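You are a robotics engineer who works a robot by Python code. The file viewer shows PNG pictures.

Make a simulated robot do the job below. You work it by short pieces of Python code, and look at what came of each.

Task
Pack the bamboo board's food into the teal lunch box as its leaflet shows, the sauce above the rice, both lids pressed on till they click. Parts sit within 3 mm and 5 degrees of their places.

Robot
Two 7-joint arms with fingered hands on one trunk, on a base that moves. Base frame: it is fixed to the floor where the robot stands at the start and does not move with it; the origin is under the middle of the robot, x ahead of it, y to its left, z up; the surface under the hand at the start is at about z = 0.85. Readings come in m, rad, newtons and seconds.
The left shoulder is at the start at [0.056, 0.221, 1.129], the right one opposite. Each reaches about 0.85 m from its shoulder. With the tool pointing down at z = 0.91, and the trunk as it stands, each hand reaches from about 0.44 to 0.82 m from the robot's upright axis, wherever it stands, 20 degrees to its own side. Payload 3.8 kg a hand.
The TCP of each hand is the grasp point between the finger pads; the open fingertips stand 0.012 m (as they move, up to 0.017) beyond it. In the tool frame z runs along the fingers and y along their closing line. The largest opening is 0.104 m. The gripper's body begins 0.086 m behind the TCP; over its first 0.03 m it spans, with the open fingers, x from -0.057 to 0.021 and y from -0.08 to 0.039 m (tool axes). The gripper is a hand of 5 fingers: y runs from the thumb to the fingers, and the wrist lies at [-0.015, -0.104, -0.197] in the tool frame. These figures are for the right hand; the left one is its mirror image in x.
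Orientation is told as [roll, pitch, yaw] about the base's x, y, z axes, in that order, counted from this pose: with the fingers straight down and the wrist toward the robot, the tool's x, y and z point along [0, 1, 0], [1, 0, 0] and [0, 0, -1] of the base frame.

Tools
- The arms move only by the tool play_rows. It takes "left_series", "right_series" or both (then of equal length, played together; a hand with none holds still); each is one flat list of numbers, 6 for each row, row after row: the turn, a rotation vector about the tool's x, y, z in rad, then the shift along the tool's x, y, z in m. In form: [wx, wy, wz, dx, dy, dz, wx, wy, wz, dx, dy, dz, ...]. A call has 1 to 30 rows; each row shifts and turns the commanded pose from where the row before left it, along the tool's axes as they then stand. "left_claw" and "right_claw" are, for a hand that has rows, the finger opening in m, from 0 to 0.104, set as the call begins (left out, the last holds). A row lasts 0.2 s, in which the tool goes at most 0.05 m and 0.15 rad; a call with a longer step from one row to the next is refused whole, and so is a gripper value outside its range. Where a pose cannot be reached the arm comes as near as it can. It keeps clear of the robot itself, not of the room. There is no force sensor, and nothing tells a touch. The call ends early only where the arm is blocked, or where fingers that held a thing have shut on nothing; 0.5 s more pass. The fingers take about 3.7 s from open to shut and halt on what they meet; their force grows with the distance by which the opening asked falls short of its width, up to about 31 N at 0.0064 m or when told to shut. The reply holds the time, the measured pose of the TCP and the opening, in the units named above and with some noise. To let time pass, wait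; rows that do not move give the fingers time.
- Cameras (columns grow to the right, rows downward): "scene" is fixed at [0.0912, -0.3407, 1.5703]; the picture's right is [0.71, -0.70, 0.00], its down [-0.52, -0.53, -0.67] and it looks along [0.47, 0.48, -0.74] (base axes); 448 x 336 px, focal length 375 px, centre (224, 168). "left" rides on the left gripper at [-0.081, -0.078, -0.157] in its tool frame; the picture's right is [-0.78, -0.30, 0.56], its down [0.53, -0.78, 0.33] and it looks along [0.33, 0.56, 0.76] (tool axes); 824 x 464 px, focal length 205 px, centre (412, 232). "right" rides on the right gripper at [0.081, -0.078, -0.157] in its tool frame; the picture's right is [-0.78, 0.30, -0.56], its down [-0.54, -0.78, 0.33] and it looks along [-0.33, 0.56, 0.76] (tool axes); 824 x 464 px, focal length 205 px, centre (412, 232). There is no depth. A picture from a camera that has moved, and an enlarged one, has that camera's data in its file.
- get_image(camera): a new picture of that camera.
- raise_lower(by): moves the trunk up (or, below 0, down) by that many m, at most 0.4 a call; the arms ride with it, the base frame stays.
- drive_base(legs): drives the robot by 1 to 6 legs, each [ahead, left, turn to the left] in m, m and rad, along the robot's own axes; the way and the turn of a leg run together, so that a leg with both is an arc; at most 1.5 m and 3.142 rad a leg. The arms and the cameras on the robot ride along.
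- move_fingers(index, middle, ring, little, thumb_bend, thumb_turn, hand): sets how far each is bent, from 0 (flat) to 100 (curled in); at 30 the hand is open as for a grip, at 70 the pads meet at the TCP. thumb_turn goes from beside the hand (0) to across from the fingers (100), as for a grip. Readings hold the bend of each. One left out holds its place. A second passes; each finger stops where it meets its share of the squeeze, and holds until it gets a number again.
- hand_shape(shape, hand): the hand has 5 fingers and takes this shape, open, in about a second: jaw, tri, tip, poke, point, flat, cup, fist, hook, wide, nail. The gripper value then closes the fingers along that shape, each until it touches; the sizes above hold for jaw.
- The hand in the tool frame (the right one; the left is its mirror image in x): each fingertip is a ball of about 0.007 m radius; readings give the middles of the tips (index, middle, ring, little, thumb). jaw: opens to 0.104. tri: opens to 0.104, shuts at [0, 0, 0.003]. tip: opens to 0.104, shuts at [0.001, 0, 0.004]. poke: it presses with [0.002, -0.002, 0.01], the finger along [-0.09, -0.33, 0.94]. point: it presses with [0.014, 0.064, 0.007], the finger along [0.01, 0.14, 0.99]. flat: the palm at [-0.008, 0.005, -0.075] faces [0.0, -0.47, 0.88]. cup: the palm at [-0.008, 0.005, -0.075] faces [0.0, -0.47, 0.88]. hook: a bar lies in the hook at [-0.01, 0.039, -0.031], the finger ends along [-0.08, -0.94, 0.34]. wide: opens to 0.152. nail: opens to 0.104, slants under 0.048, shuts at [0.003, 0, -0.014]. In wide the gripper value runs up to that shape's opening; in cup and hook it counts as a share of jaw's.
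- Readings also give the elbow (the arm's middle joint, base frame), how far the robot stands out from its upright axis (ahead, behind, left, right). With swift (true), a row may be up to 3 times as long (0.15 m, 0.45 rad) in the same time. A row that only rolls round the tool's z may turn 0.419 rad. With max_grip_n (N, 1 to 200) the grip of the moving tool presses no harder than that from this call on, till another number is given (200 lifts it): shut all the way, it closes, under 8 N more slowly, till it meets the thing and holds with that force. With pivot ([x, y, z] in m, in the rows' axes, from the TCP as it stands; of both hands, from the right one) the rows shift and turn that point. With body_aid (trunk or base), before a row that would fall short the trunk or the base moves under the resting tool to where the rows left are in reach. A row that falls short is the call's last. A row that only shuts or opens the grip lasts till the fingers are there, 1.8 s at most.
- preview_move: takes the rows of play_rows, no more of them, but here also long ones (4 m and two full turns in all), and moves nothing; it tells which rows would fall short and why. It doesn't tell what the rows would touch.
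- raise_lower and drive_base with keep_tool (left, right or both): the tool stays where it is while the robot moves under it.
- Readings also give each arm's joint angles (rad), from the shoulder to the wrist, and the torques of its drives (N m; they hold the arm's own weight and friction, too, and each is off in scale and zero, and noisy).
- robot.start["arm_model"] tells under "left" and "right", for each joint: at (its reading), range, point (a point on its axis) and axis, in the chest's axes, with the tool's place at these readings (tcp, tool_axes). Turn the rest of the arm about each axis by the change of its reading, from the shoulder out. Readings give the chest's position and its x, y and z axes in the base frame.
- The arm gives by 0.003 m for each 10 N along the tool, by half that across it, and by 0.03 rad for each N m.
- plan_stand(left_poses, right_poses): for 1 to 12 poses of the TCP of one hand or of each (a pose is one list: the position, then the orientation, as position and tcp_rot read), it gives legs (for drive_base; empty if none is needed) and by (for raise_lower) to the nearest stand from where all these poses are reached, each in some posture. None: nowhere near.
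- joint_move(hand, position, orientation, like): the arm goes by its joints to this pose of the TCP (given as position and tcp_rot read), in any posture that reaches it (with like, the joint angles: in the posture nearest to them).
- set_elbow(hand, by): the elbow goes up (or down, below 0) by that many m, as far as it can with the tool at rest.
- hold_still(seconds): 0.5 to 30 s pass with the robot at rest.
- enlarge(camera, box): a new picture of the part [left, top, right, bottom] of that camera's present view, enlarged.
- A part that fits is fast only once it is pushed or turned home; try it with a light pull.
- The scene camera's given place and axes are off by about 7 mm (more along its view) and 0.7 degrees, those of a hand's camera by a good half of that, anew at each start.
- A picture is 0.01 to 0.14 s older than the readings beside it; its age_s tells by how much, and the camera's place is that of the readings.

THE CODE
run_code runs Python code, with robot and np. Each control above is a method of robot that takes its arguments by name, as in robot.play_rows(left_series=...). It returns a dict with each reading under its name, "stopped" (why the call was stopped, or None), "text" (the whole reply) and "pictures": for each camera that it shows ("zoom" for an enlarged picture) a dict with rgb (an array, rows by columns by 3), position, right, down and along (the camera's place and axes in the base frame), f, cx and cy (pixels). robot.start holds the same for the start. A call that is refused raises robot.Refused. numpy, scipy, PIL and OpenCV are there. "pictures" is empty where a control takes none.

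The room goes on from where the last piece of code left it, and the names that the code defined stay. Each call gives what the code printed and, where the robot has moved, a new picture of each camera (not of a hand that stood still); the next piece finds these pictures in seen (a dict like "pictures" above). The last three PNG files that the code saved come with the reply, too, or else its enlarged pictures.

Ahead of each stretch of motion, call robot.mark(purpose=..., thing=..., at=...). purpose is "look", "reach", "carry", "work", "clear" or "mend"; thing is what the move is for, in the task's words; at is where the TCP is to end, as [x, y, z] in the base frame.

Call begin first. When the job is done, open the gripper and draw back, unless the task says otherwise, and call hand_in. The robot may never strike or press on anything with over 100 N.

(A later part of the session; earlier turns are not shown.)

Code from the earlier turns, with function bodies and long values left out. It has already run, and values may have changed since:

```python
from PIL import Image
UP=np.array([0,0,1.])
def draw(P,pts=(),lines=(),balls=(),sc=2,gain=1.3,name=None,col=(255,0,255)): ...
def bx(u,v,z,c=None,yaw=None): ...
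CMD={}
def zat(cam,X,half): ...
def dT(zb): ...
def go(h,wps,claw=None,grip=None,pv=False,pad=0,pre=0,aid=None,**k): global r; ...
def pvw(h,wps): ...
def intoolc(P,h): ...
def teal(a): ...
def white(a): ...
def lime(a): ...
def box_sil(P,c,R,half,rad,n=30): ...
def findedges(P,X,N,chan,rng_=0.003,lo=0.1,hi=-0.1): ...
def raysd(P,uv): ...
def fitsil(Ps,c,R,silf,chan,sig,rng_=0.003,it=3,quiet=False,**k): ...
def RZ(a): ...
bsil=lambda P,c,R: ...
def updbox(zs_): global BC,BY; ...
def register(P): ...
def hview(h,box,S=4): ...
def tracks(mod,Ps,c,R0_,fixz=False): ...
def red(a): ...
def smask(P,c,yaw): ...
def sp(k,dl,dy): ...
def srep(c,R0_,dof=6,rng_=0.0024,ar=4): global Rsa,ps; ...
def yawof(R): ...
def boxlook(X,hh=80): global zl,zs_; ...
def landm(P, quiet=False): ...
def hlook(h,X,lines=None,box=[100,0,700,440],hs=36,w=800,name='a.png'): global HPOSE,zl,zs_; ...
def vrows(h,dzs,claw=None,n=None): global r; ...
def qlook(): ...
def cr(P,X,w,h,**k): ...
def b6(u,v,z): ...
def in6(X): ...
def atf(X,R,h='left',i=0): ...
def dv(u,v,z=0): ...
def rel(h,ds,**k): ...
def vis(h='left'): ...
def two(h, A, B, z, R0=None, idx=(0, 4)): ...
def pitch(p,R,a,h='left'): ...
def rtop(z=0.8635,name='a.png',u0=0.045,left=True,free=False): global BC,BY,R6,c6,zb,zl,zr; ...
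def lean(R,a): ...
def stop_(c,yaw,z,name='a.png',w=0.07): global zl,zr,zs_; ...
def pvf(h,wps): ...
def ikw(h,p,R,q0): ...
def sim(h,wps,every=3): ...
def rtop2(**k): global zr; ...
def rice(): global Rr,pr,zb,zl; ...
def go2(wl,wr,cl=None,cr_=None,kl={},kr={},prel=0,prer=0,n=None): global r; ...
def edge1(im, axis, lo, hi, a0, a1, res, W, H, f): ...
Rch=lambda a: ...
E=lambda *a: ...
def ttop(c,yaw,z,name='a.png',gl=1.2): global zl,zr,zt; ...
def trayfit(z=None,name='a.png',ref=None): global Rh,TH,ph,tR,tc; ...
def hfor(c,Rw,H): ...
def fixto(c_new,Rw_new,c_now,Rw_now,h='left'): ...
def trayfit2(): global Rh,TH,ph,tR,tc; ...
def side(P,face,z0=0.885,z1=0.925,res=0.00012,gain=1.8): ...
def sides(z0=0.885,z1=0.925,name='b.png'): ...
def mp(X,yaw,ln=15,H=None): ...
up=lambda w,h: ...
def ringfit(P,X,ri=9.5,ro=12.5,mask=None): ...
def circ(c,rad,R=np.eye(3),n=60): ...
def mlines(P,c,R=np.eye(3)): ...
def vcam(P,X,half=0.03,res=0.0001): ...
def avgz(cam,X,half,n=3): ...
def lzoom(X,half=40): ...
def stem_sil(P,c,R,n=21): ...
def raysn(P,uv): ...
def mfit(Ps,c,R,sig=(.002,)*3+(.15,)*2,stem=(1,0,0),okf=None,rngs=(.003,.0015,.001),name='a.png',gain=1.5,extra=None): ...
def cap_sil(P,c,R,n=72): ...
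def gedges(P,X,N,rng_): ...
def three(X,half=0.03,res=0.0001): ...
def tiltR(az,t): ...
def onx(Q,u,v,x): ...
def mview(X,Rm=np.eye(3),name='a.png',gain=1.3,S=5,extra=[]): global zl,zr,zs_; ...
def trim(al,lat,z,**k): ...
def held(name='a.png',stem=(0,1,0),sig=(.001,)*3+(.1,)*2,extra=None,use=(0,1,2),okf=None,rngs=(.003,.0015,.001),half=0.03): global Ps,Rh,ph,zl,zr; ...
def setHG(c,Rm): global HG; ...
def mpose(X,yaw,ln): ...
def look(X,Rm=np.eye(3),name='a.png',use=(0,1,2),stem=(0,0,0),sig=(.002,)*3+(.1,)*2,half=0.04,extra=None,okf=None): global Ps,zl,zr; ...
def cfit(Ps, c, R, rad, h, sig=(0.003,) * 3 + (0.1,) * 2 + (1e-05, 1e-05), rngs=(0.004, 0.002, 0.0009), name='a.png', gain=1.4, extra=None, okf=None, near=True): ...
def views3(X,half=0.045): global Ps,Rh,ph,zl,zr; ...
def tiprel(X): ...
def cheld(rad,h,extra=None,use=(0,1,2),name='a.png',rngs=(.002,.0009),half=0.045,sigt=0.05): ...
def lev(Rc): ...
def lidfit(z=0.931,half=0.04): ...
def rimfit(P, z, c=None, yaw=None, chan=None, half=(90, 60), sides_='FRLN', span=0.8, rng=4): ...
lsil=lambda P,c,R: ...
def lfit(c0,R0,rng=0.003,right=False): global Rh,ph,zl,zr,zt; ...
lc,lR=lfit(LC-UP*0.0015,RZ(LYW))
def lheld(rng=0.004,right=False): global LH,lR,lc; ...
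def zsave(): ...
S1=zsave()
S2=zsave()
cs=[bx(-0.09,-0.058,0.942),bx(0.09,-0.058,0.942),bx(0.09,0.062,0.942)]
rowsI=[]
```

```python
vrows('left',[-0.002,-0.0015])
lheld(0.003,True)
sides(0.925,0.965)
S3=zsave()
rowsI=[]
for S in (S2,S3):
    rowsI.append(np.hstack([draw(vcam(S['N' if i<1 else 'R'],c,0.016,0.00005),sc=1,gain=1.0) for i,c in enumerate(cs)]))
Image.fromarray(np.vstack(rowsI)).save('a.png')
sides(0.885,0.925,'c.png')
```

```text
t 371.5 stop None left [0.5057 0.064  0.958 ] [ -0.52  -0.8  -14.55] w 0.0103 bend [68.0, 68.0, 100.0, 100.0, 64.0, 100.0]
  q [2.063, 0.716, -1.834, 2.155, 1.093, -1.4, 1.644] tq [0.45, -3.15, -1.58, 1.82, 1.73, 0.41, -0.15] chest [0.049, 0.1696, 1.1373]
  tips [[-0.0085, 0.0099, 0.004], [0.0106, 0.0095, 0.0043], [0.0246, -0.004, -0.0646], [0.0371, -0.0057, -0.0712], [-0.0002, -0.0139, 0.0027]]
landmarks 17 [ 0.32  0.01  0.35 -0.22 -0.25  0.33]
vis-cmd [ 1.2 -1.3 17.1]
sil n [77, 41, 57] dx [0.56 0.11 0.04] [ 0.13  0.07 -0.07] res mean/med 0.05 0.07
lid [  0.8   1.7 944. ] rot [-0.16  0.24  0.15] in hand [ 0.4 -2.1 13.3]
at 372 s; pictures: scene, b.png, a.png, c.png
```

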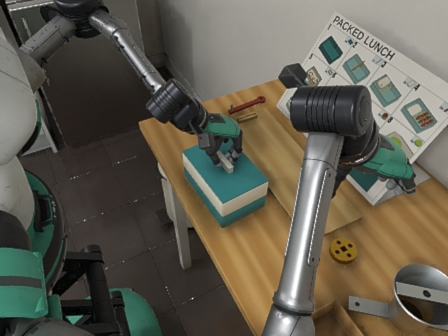

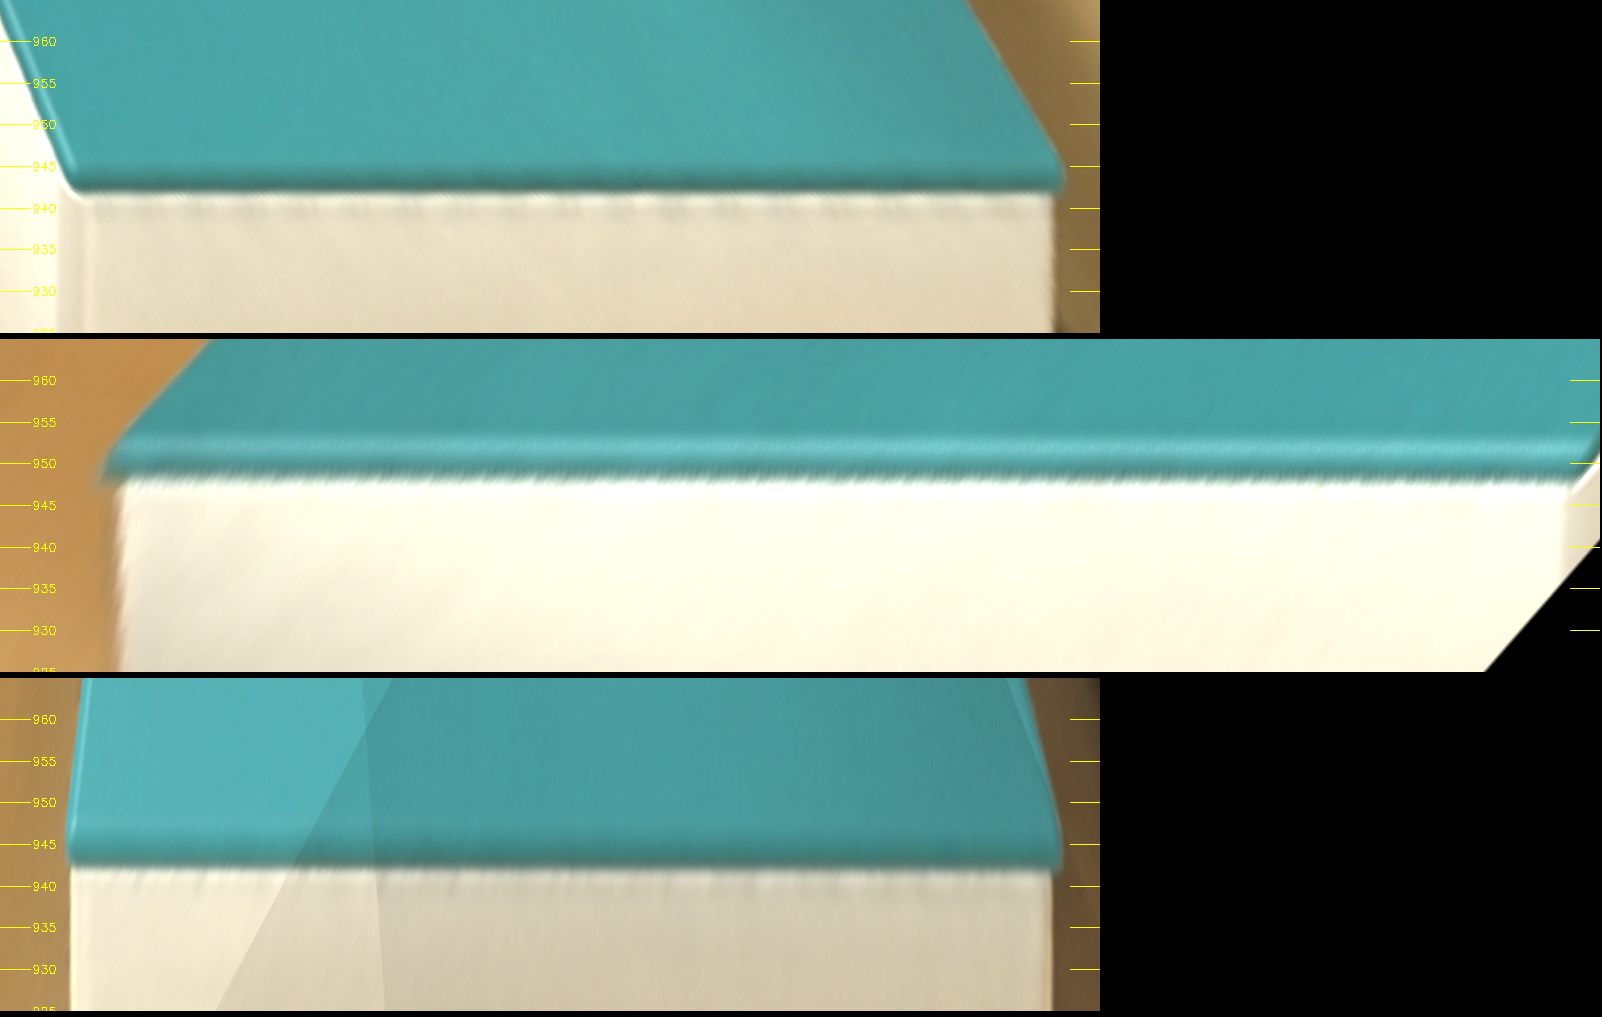

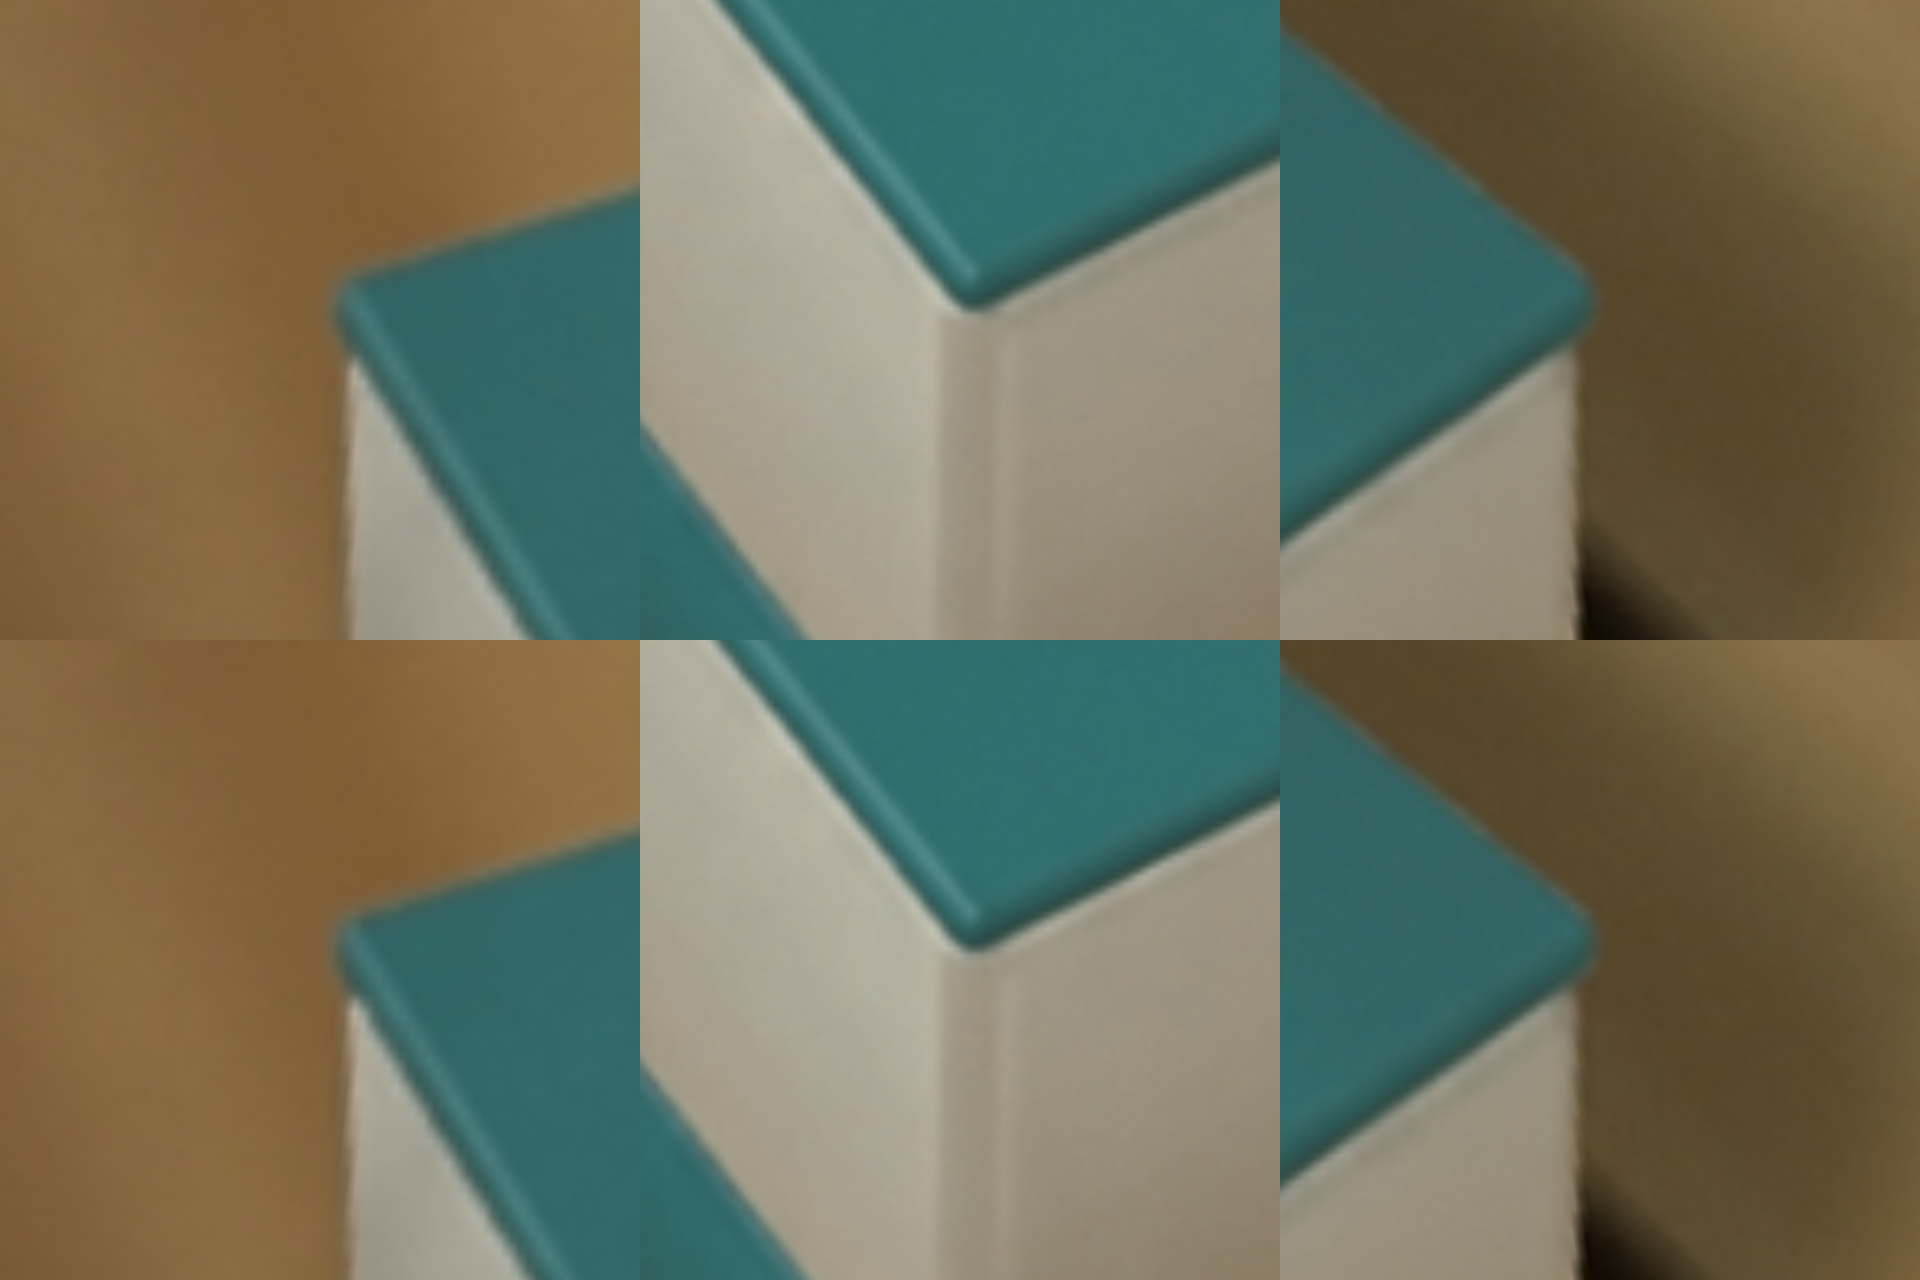

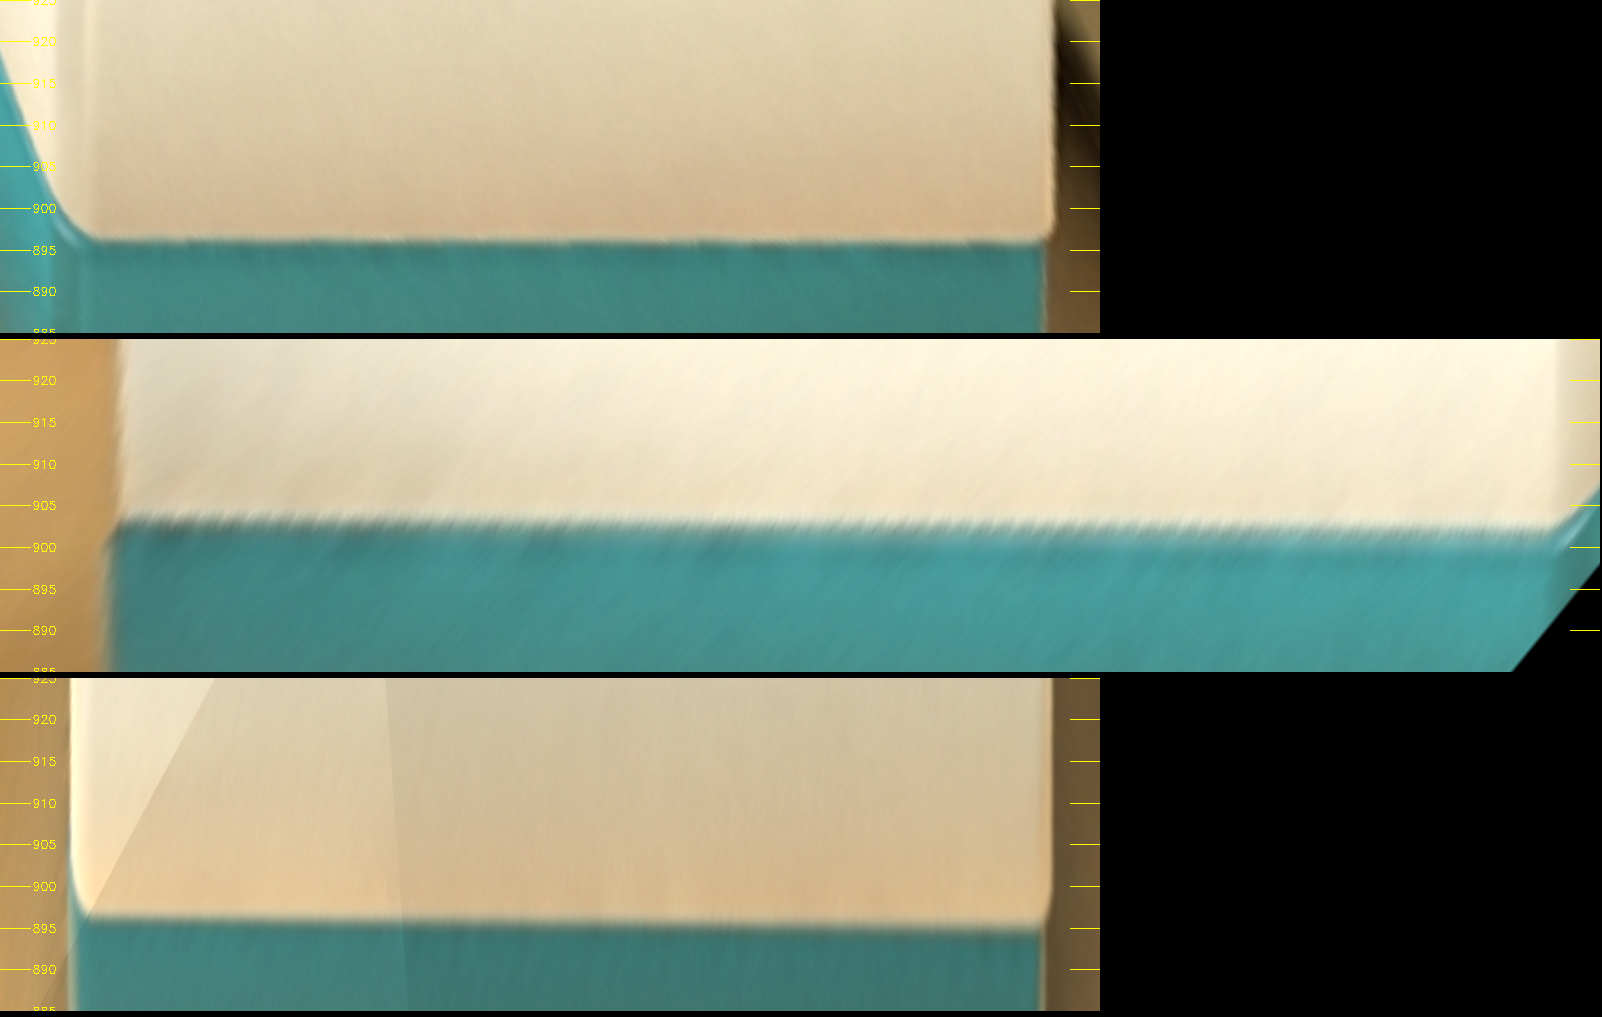

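```python
def zs2():
    return dict(R=zat('scene',bx(0.09,0,0.92),28),N=zat('scene',bx(-0.03,-0.06,0.92),30))
A0=zs2()
vrows('left',[0.006,0.006,0.004,0.002,0.0015])
lheld(0.003,True)
A1=zs2()
cm=[bx(-0.09,-0.058,0.92),bx(0.09,-0.058,0.92),bx(0.09,0.062,0.92)]
def cmp(SS,name='a.png'):
    Image.fromarray(np.hstack([draw(vcam(S['N' if i<1 else 'R'],c,0.026,0.00006),sc=1,gain=1.0)[:,433-150:433+150] for i,c in enumerate(cm) for S in SS])).save(name)
cmp((A0,A1))
sides(0.925,0.965);sides(0.885,0.925,'c.png')
```

```text
t 372.9 stop None left [0.5055 0.0643 0.9594] [  0.    -0.17 -14.61] w 0.0097 bend [68.0, 68.0, 100.0, 100.0, 64.0, 100.0]
  q [2.068, 0.716, -1.822, 2.159, 1.112, -1.417, 1.632] tq [13.85, -0.04, 9.83, -0.32, -1.08, -0.17, 0.03] chest [0.0515, 0.1686, 1.1365]
  tips [[-0.0085, 0.0099, 0.004], [0.0091, 0.0094, 0.004], [0.0246, -0.004, -0.0646], [0.0371, -0.0057, -0.0712], [-0.0002, -0.0139, 0.0027]]
landmarks 17 [ 1.38 -0.14  1.06 -0.02 -0.3  -0.32]
vis-cmd [ 1.4 -0.8 -0.2]
sil n [77, 41, 56] dx [-0.   -0.77 -0.05] [-0.43  0.01 -0.3 ] res mean/med 0.04 0.08
lid [  0.6   1.6 945.7] rot [-0.03  0.7  -0.19] in hand [ 0.  -2.2 13.7]
at 373 s; pictures: scene, a.png, b.png, c.png
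```

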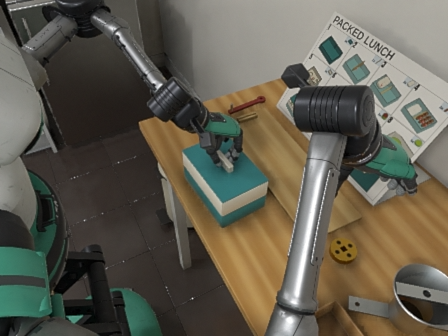

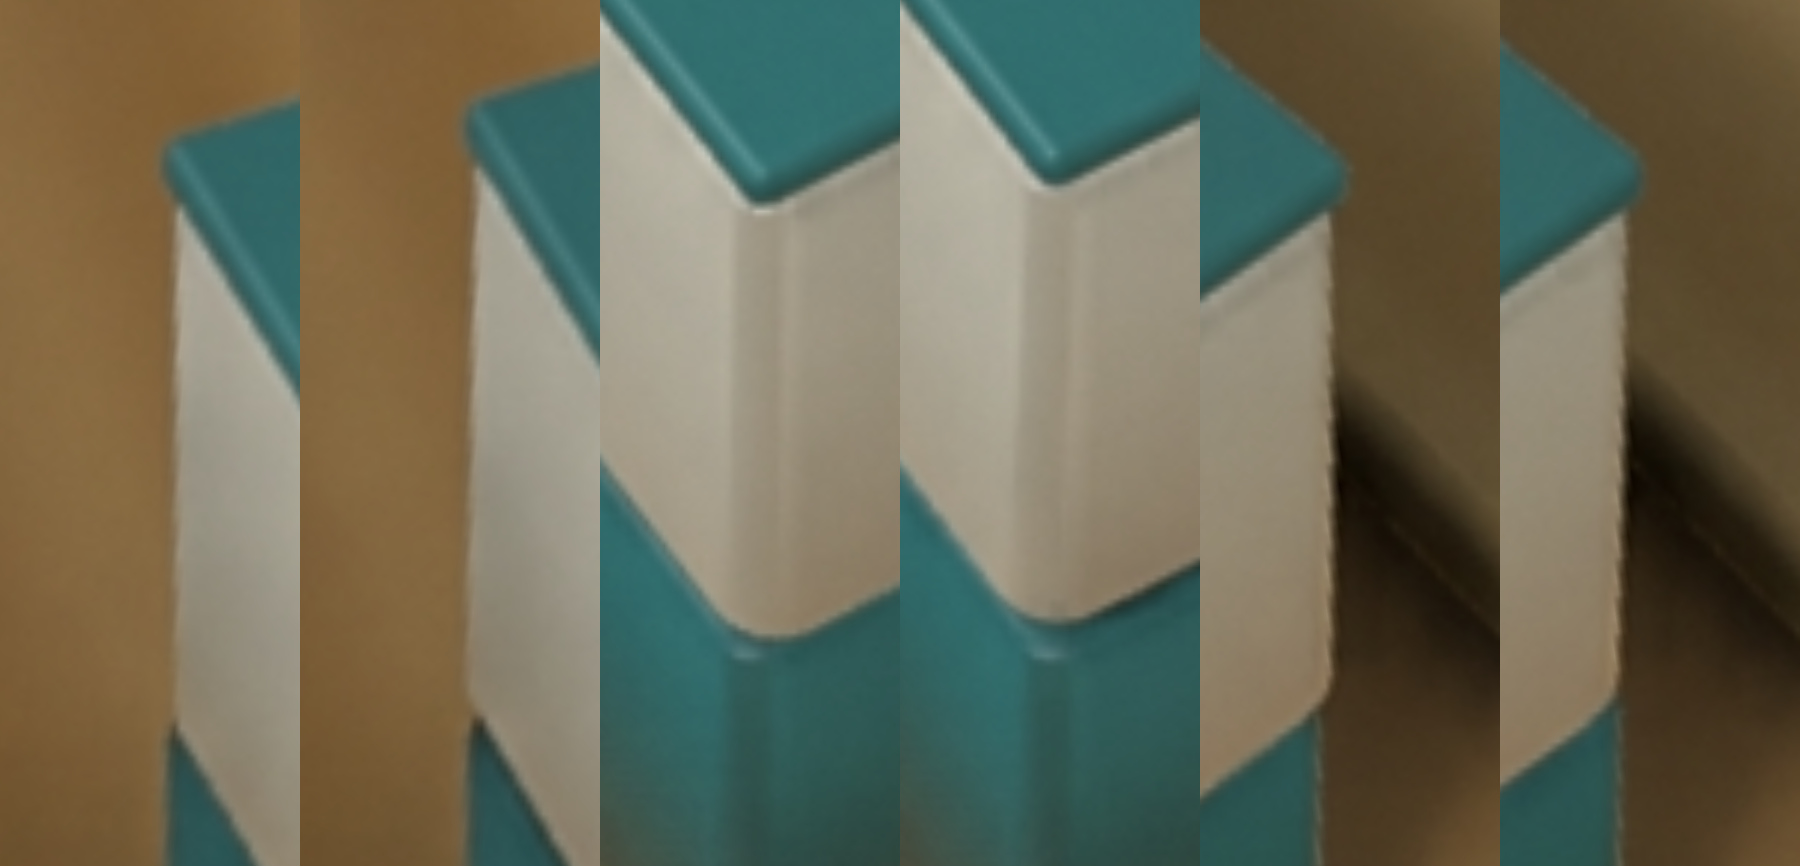

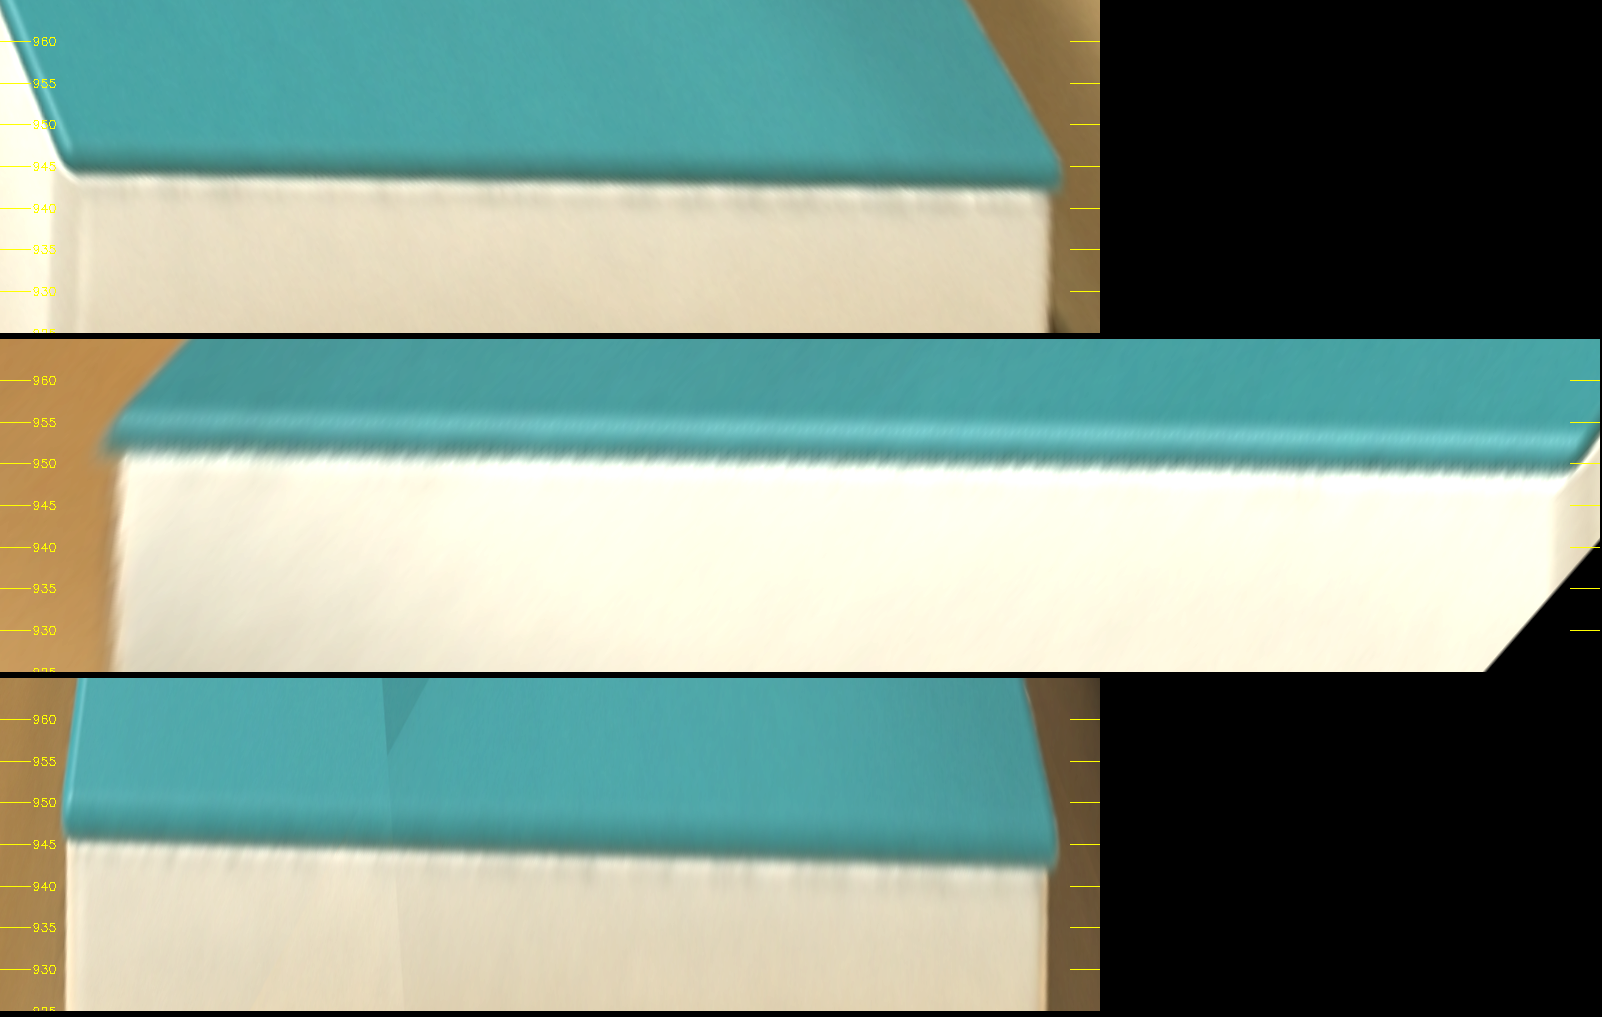

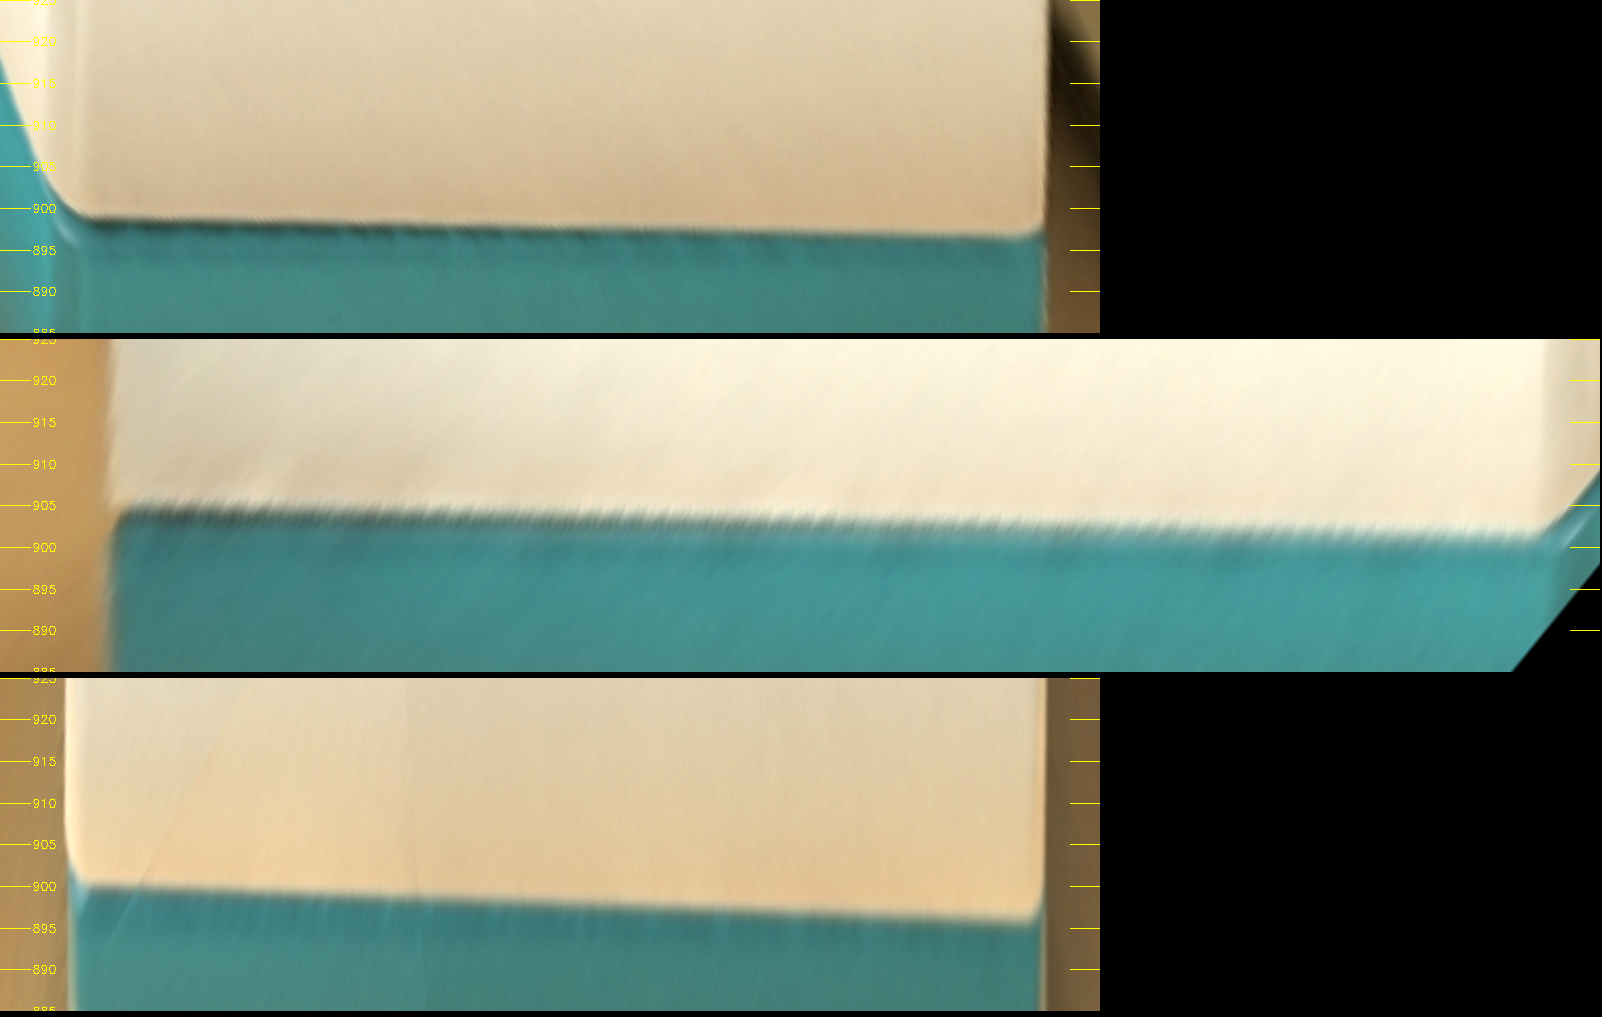

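```python
vrows('left',[-0.002,-0.0018])
lheld(0.003,True)
A2=zs2();cmp((A0,A2));sides(0.885,0.925,'c.png')
```

```text
t 373.5 stop None left [0.5063 0.0643 0.9572] [ -0.11  -0.46 -14.73] w 0.0098 bend [68.0, 68.0, 100.0, 100.0, 64.0, 100.0]
  q [2.063, 0.717, -1.824, 2.161, 1.103, -1.414, 1.635] tq [11.91, -0.81, 8.03, -0.48, -0.81, -0.13, -0.05] chest [0.051, 0.1687, 1.1367]
  tips [[-0.0085, 0.0099, 0.004], [0.009, 0.0096, 0.0051], [0.0246, -0.004, -0.0646], [0.0371, -0.0057, -0.0712], [-0.0002, -0.0139, 0.0027]]
landmarks 17 [-0.34  0.12  0.14 -0.34  0.03  0.08]
vis-cmd [ 1.3 -0.3  2. ]
sil n [78, 38, 56] dx [0.02 0.28 0.14] [-0.14 -0.53  0.06] res mean/med 0.06 0.1
lid [  0.2   1.3 944.2] rot [-0.13  0.05 -0.14] in hand [-0.  -2.3 13.7]
at 374 s; pictures: scene, a.png, c.png
```

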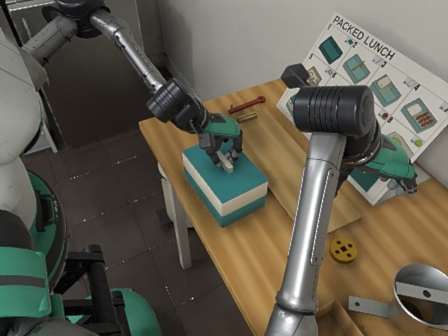

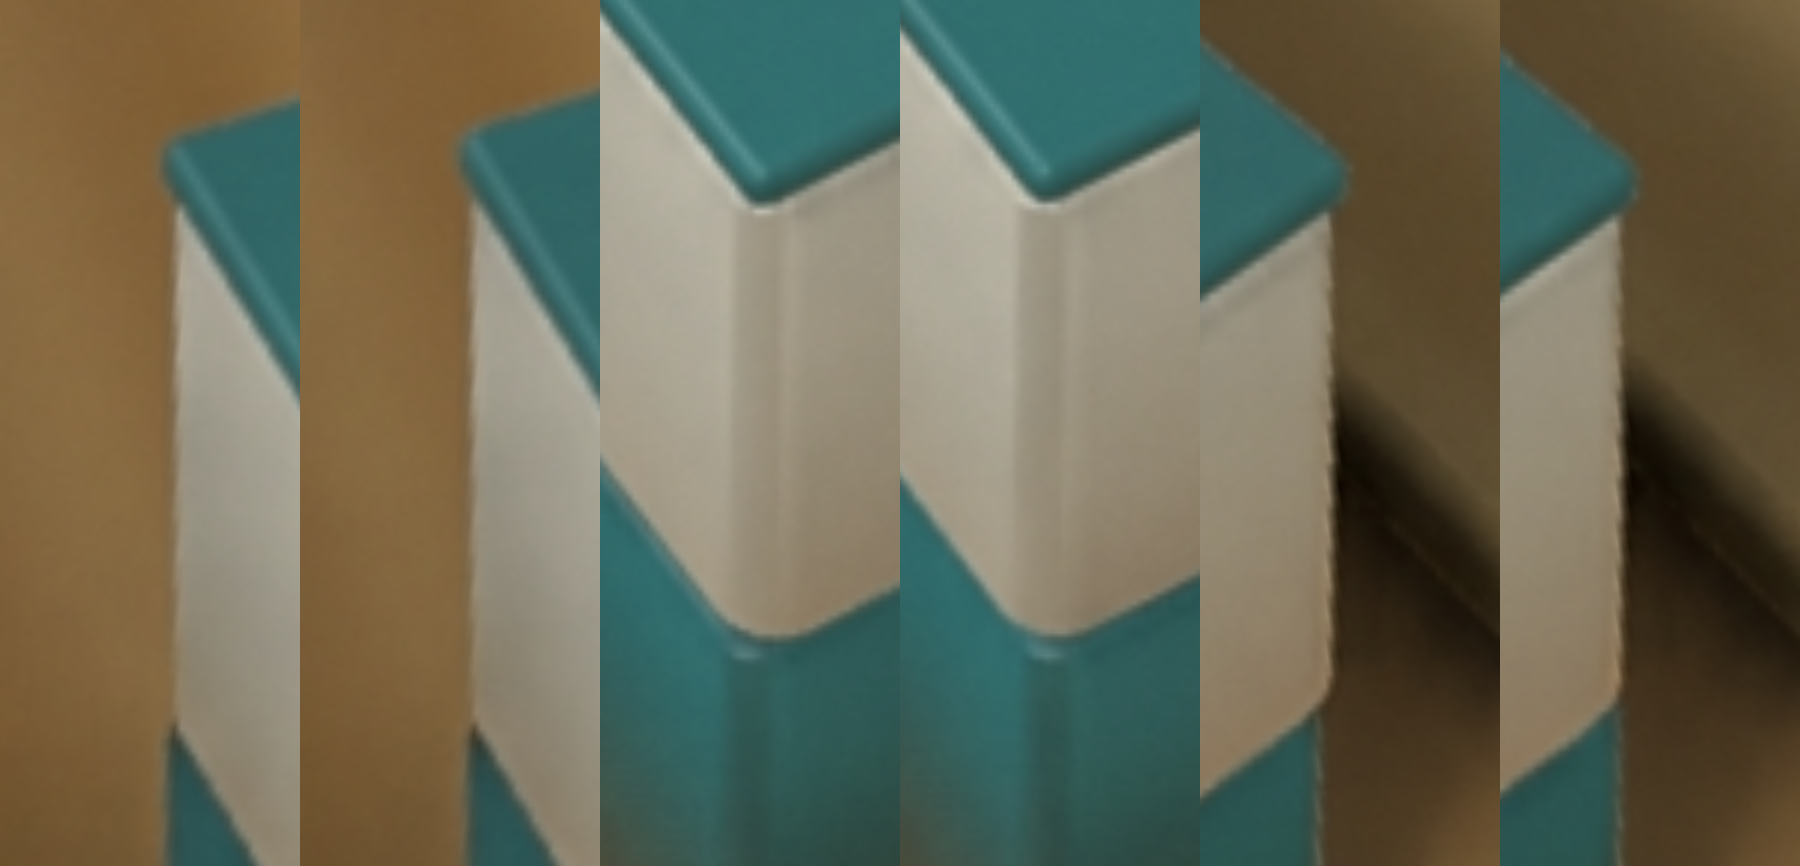

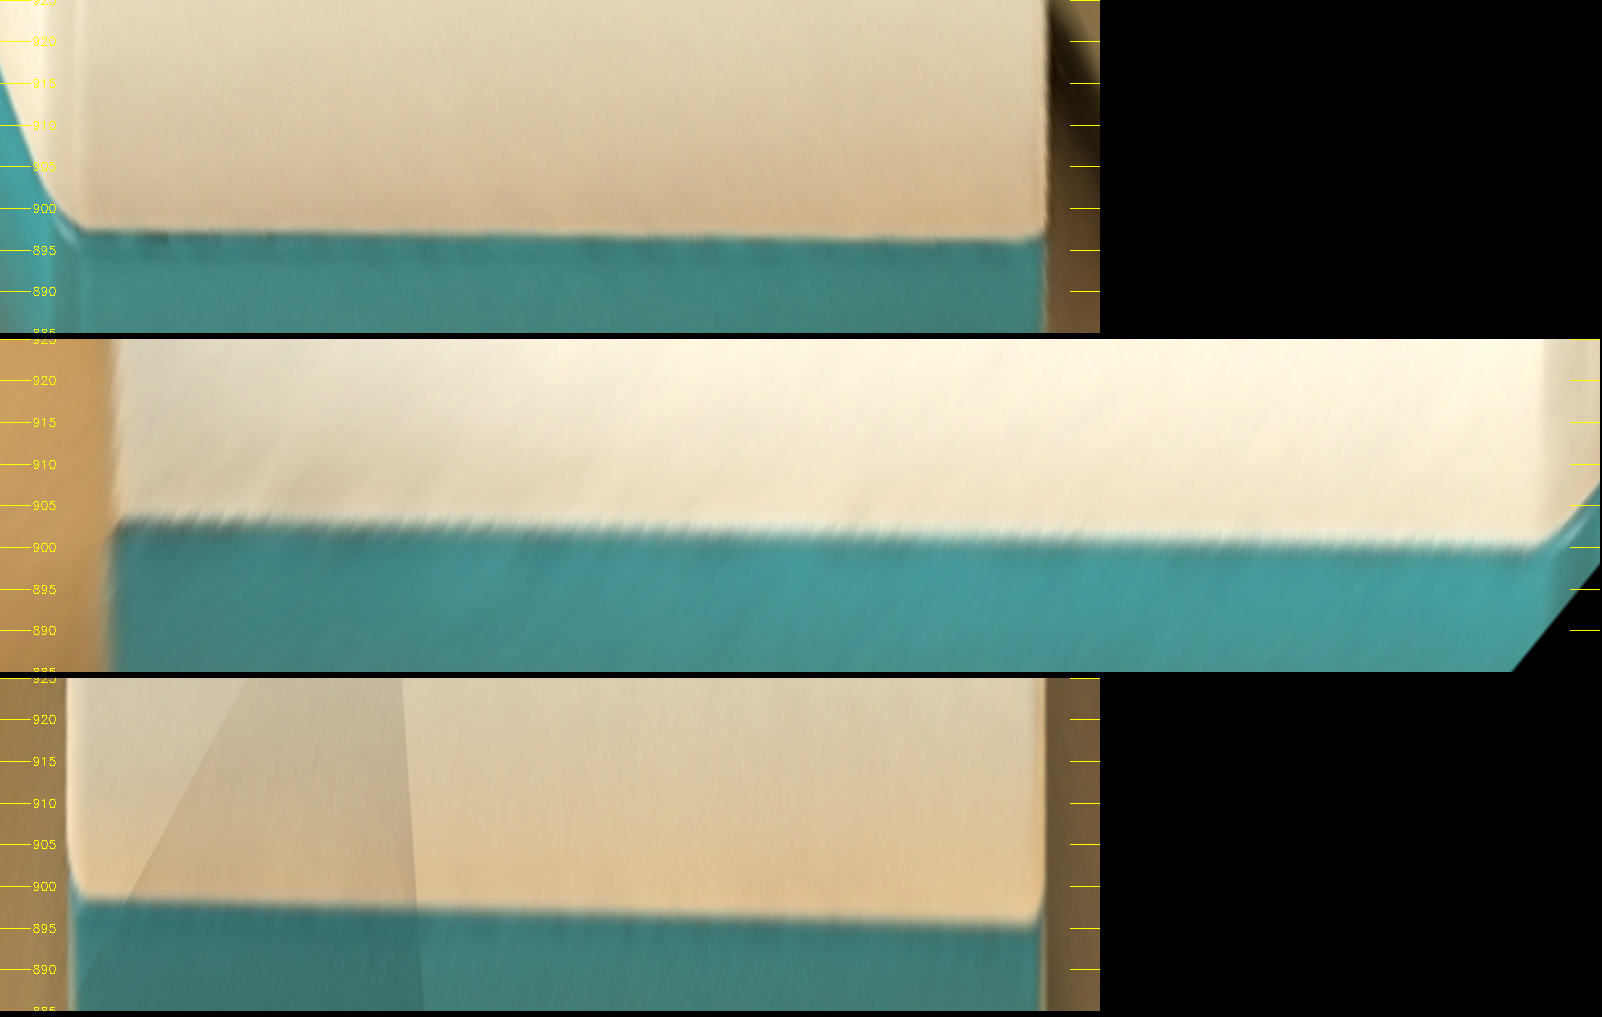

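```python
p,R=CMD['left']
e=np.array([0.53,0.19,1.09])
robot.mark(purpose="clear",thing="lunch box lid",at=[float(x) for x in e])
W=[(p+UP*0.07,R),(e,R)]
go('left',W,claw=0.07,grip=15,pre=4,first=0.008,end=0.015)
lf=lfit(lc,lR,0.003,True)
A3=zs2();cmp((A2,A3),'b.png')
```

```text
t 378.2 stop None left [0.5312 0.1908 1.0927] [ -0.06  -0.29 -14.9 ] w 0.0688 bend [43.0, 43.0, 95.0, 96.0, 43.0, 99.0]
  q [2.299, 1.15, -1.642, 2.217, 1.421, -1.545, 1.18] tq [10.38, -2.47, 8.54, -1.76, -0.63, 0.05, 0.0] chest [0.0511, 0.1689, 1.1368]
  tips [[-0.0098, 0.0418, 0.0044], [0.0092, 0.0427, 0.0039], [0.0244, -0.0073, -0.0563], [0.036, -0.0081, -0.0622], [-0.0004, -0.043, 0.003]]
  rows 13 err mm [1.1 0.8 2.5] [ 0.03 -0.17 -0.24]
landmarks 18 [ 0.86 -0.62 -0.7  -0.09 -0.66  0.25]
vis-cmd [1.8 0.4 2.7]
sil n [110, 65, 60] dx [ 0.17 -0.07 -0.31] [-0.04 -0.03 -0.12] res mean/med 0.02 0.15
lid [  0.2   1.5 943.9] rot [-0.16  0.02 -0.26] in hand [-127.8    4.2  149.1]
at 378 s; pictures: scene, left, a.png, b.png
```

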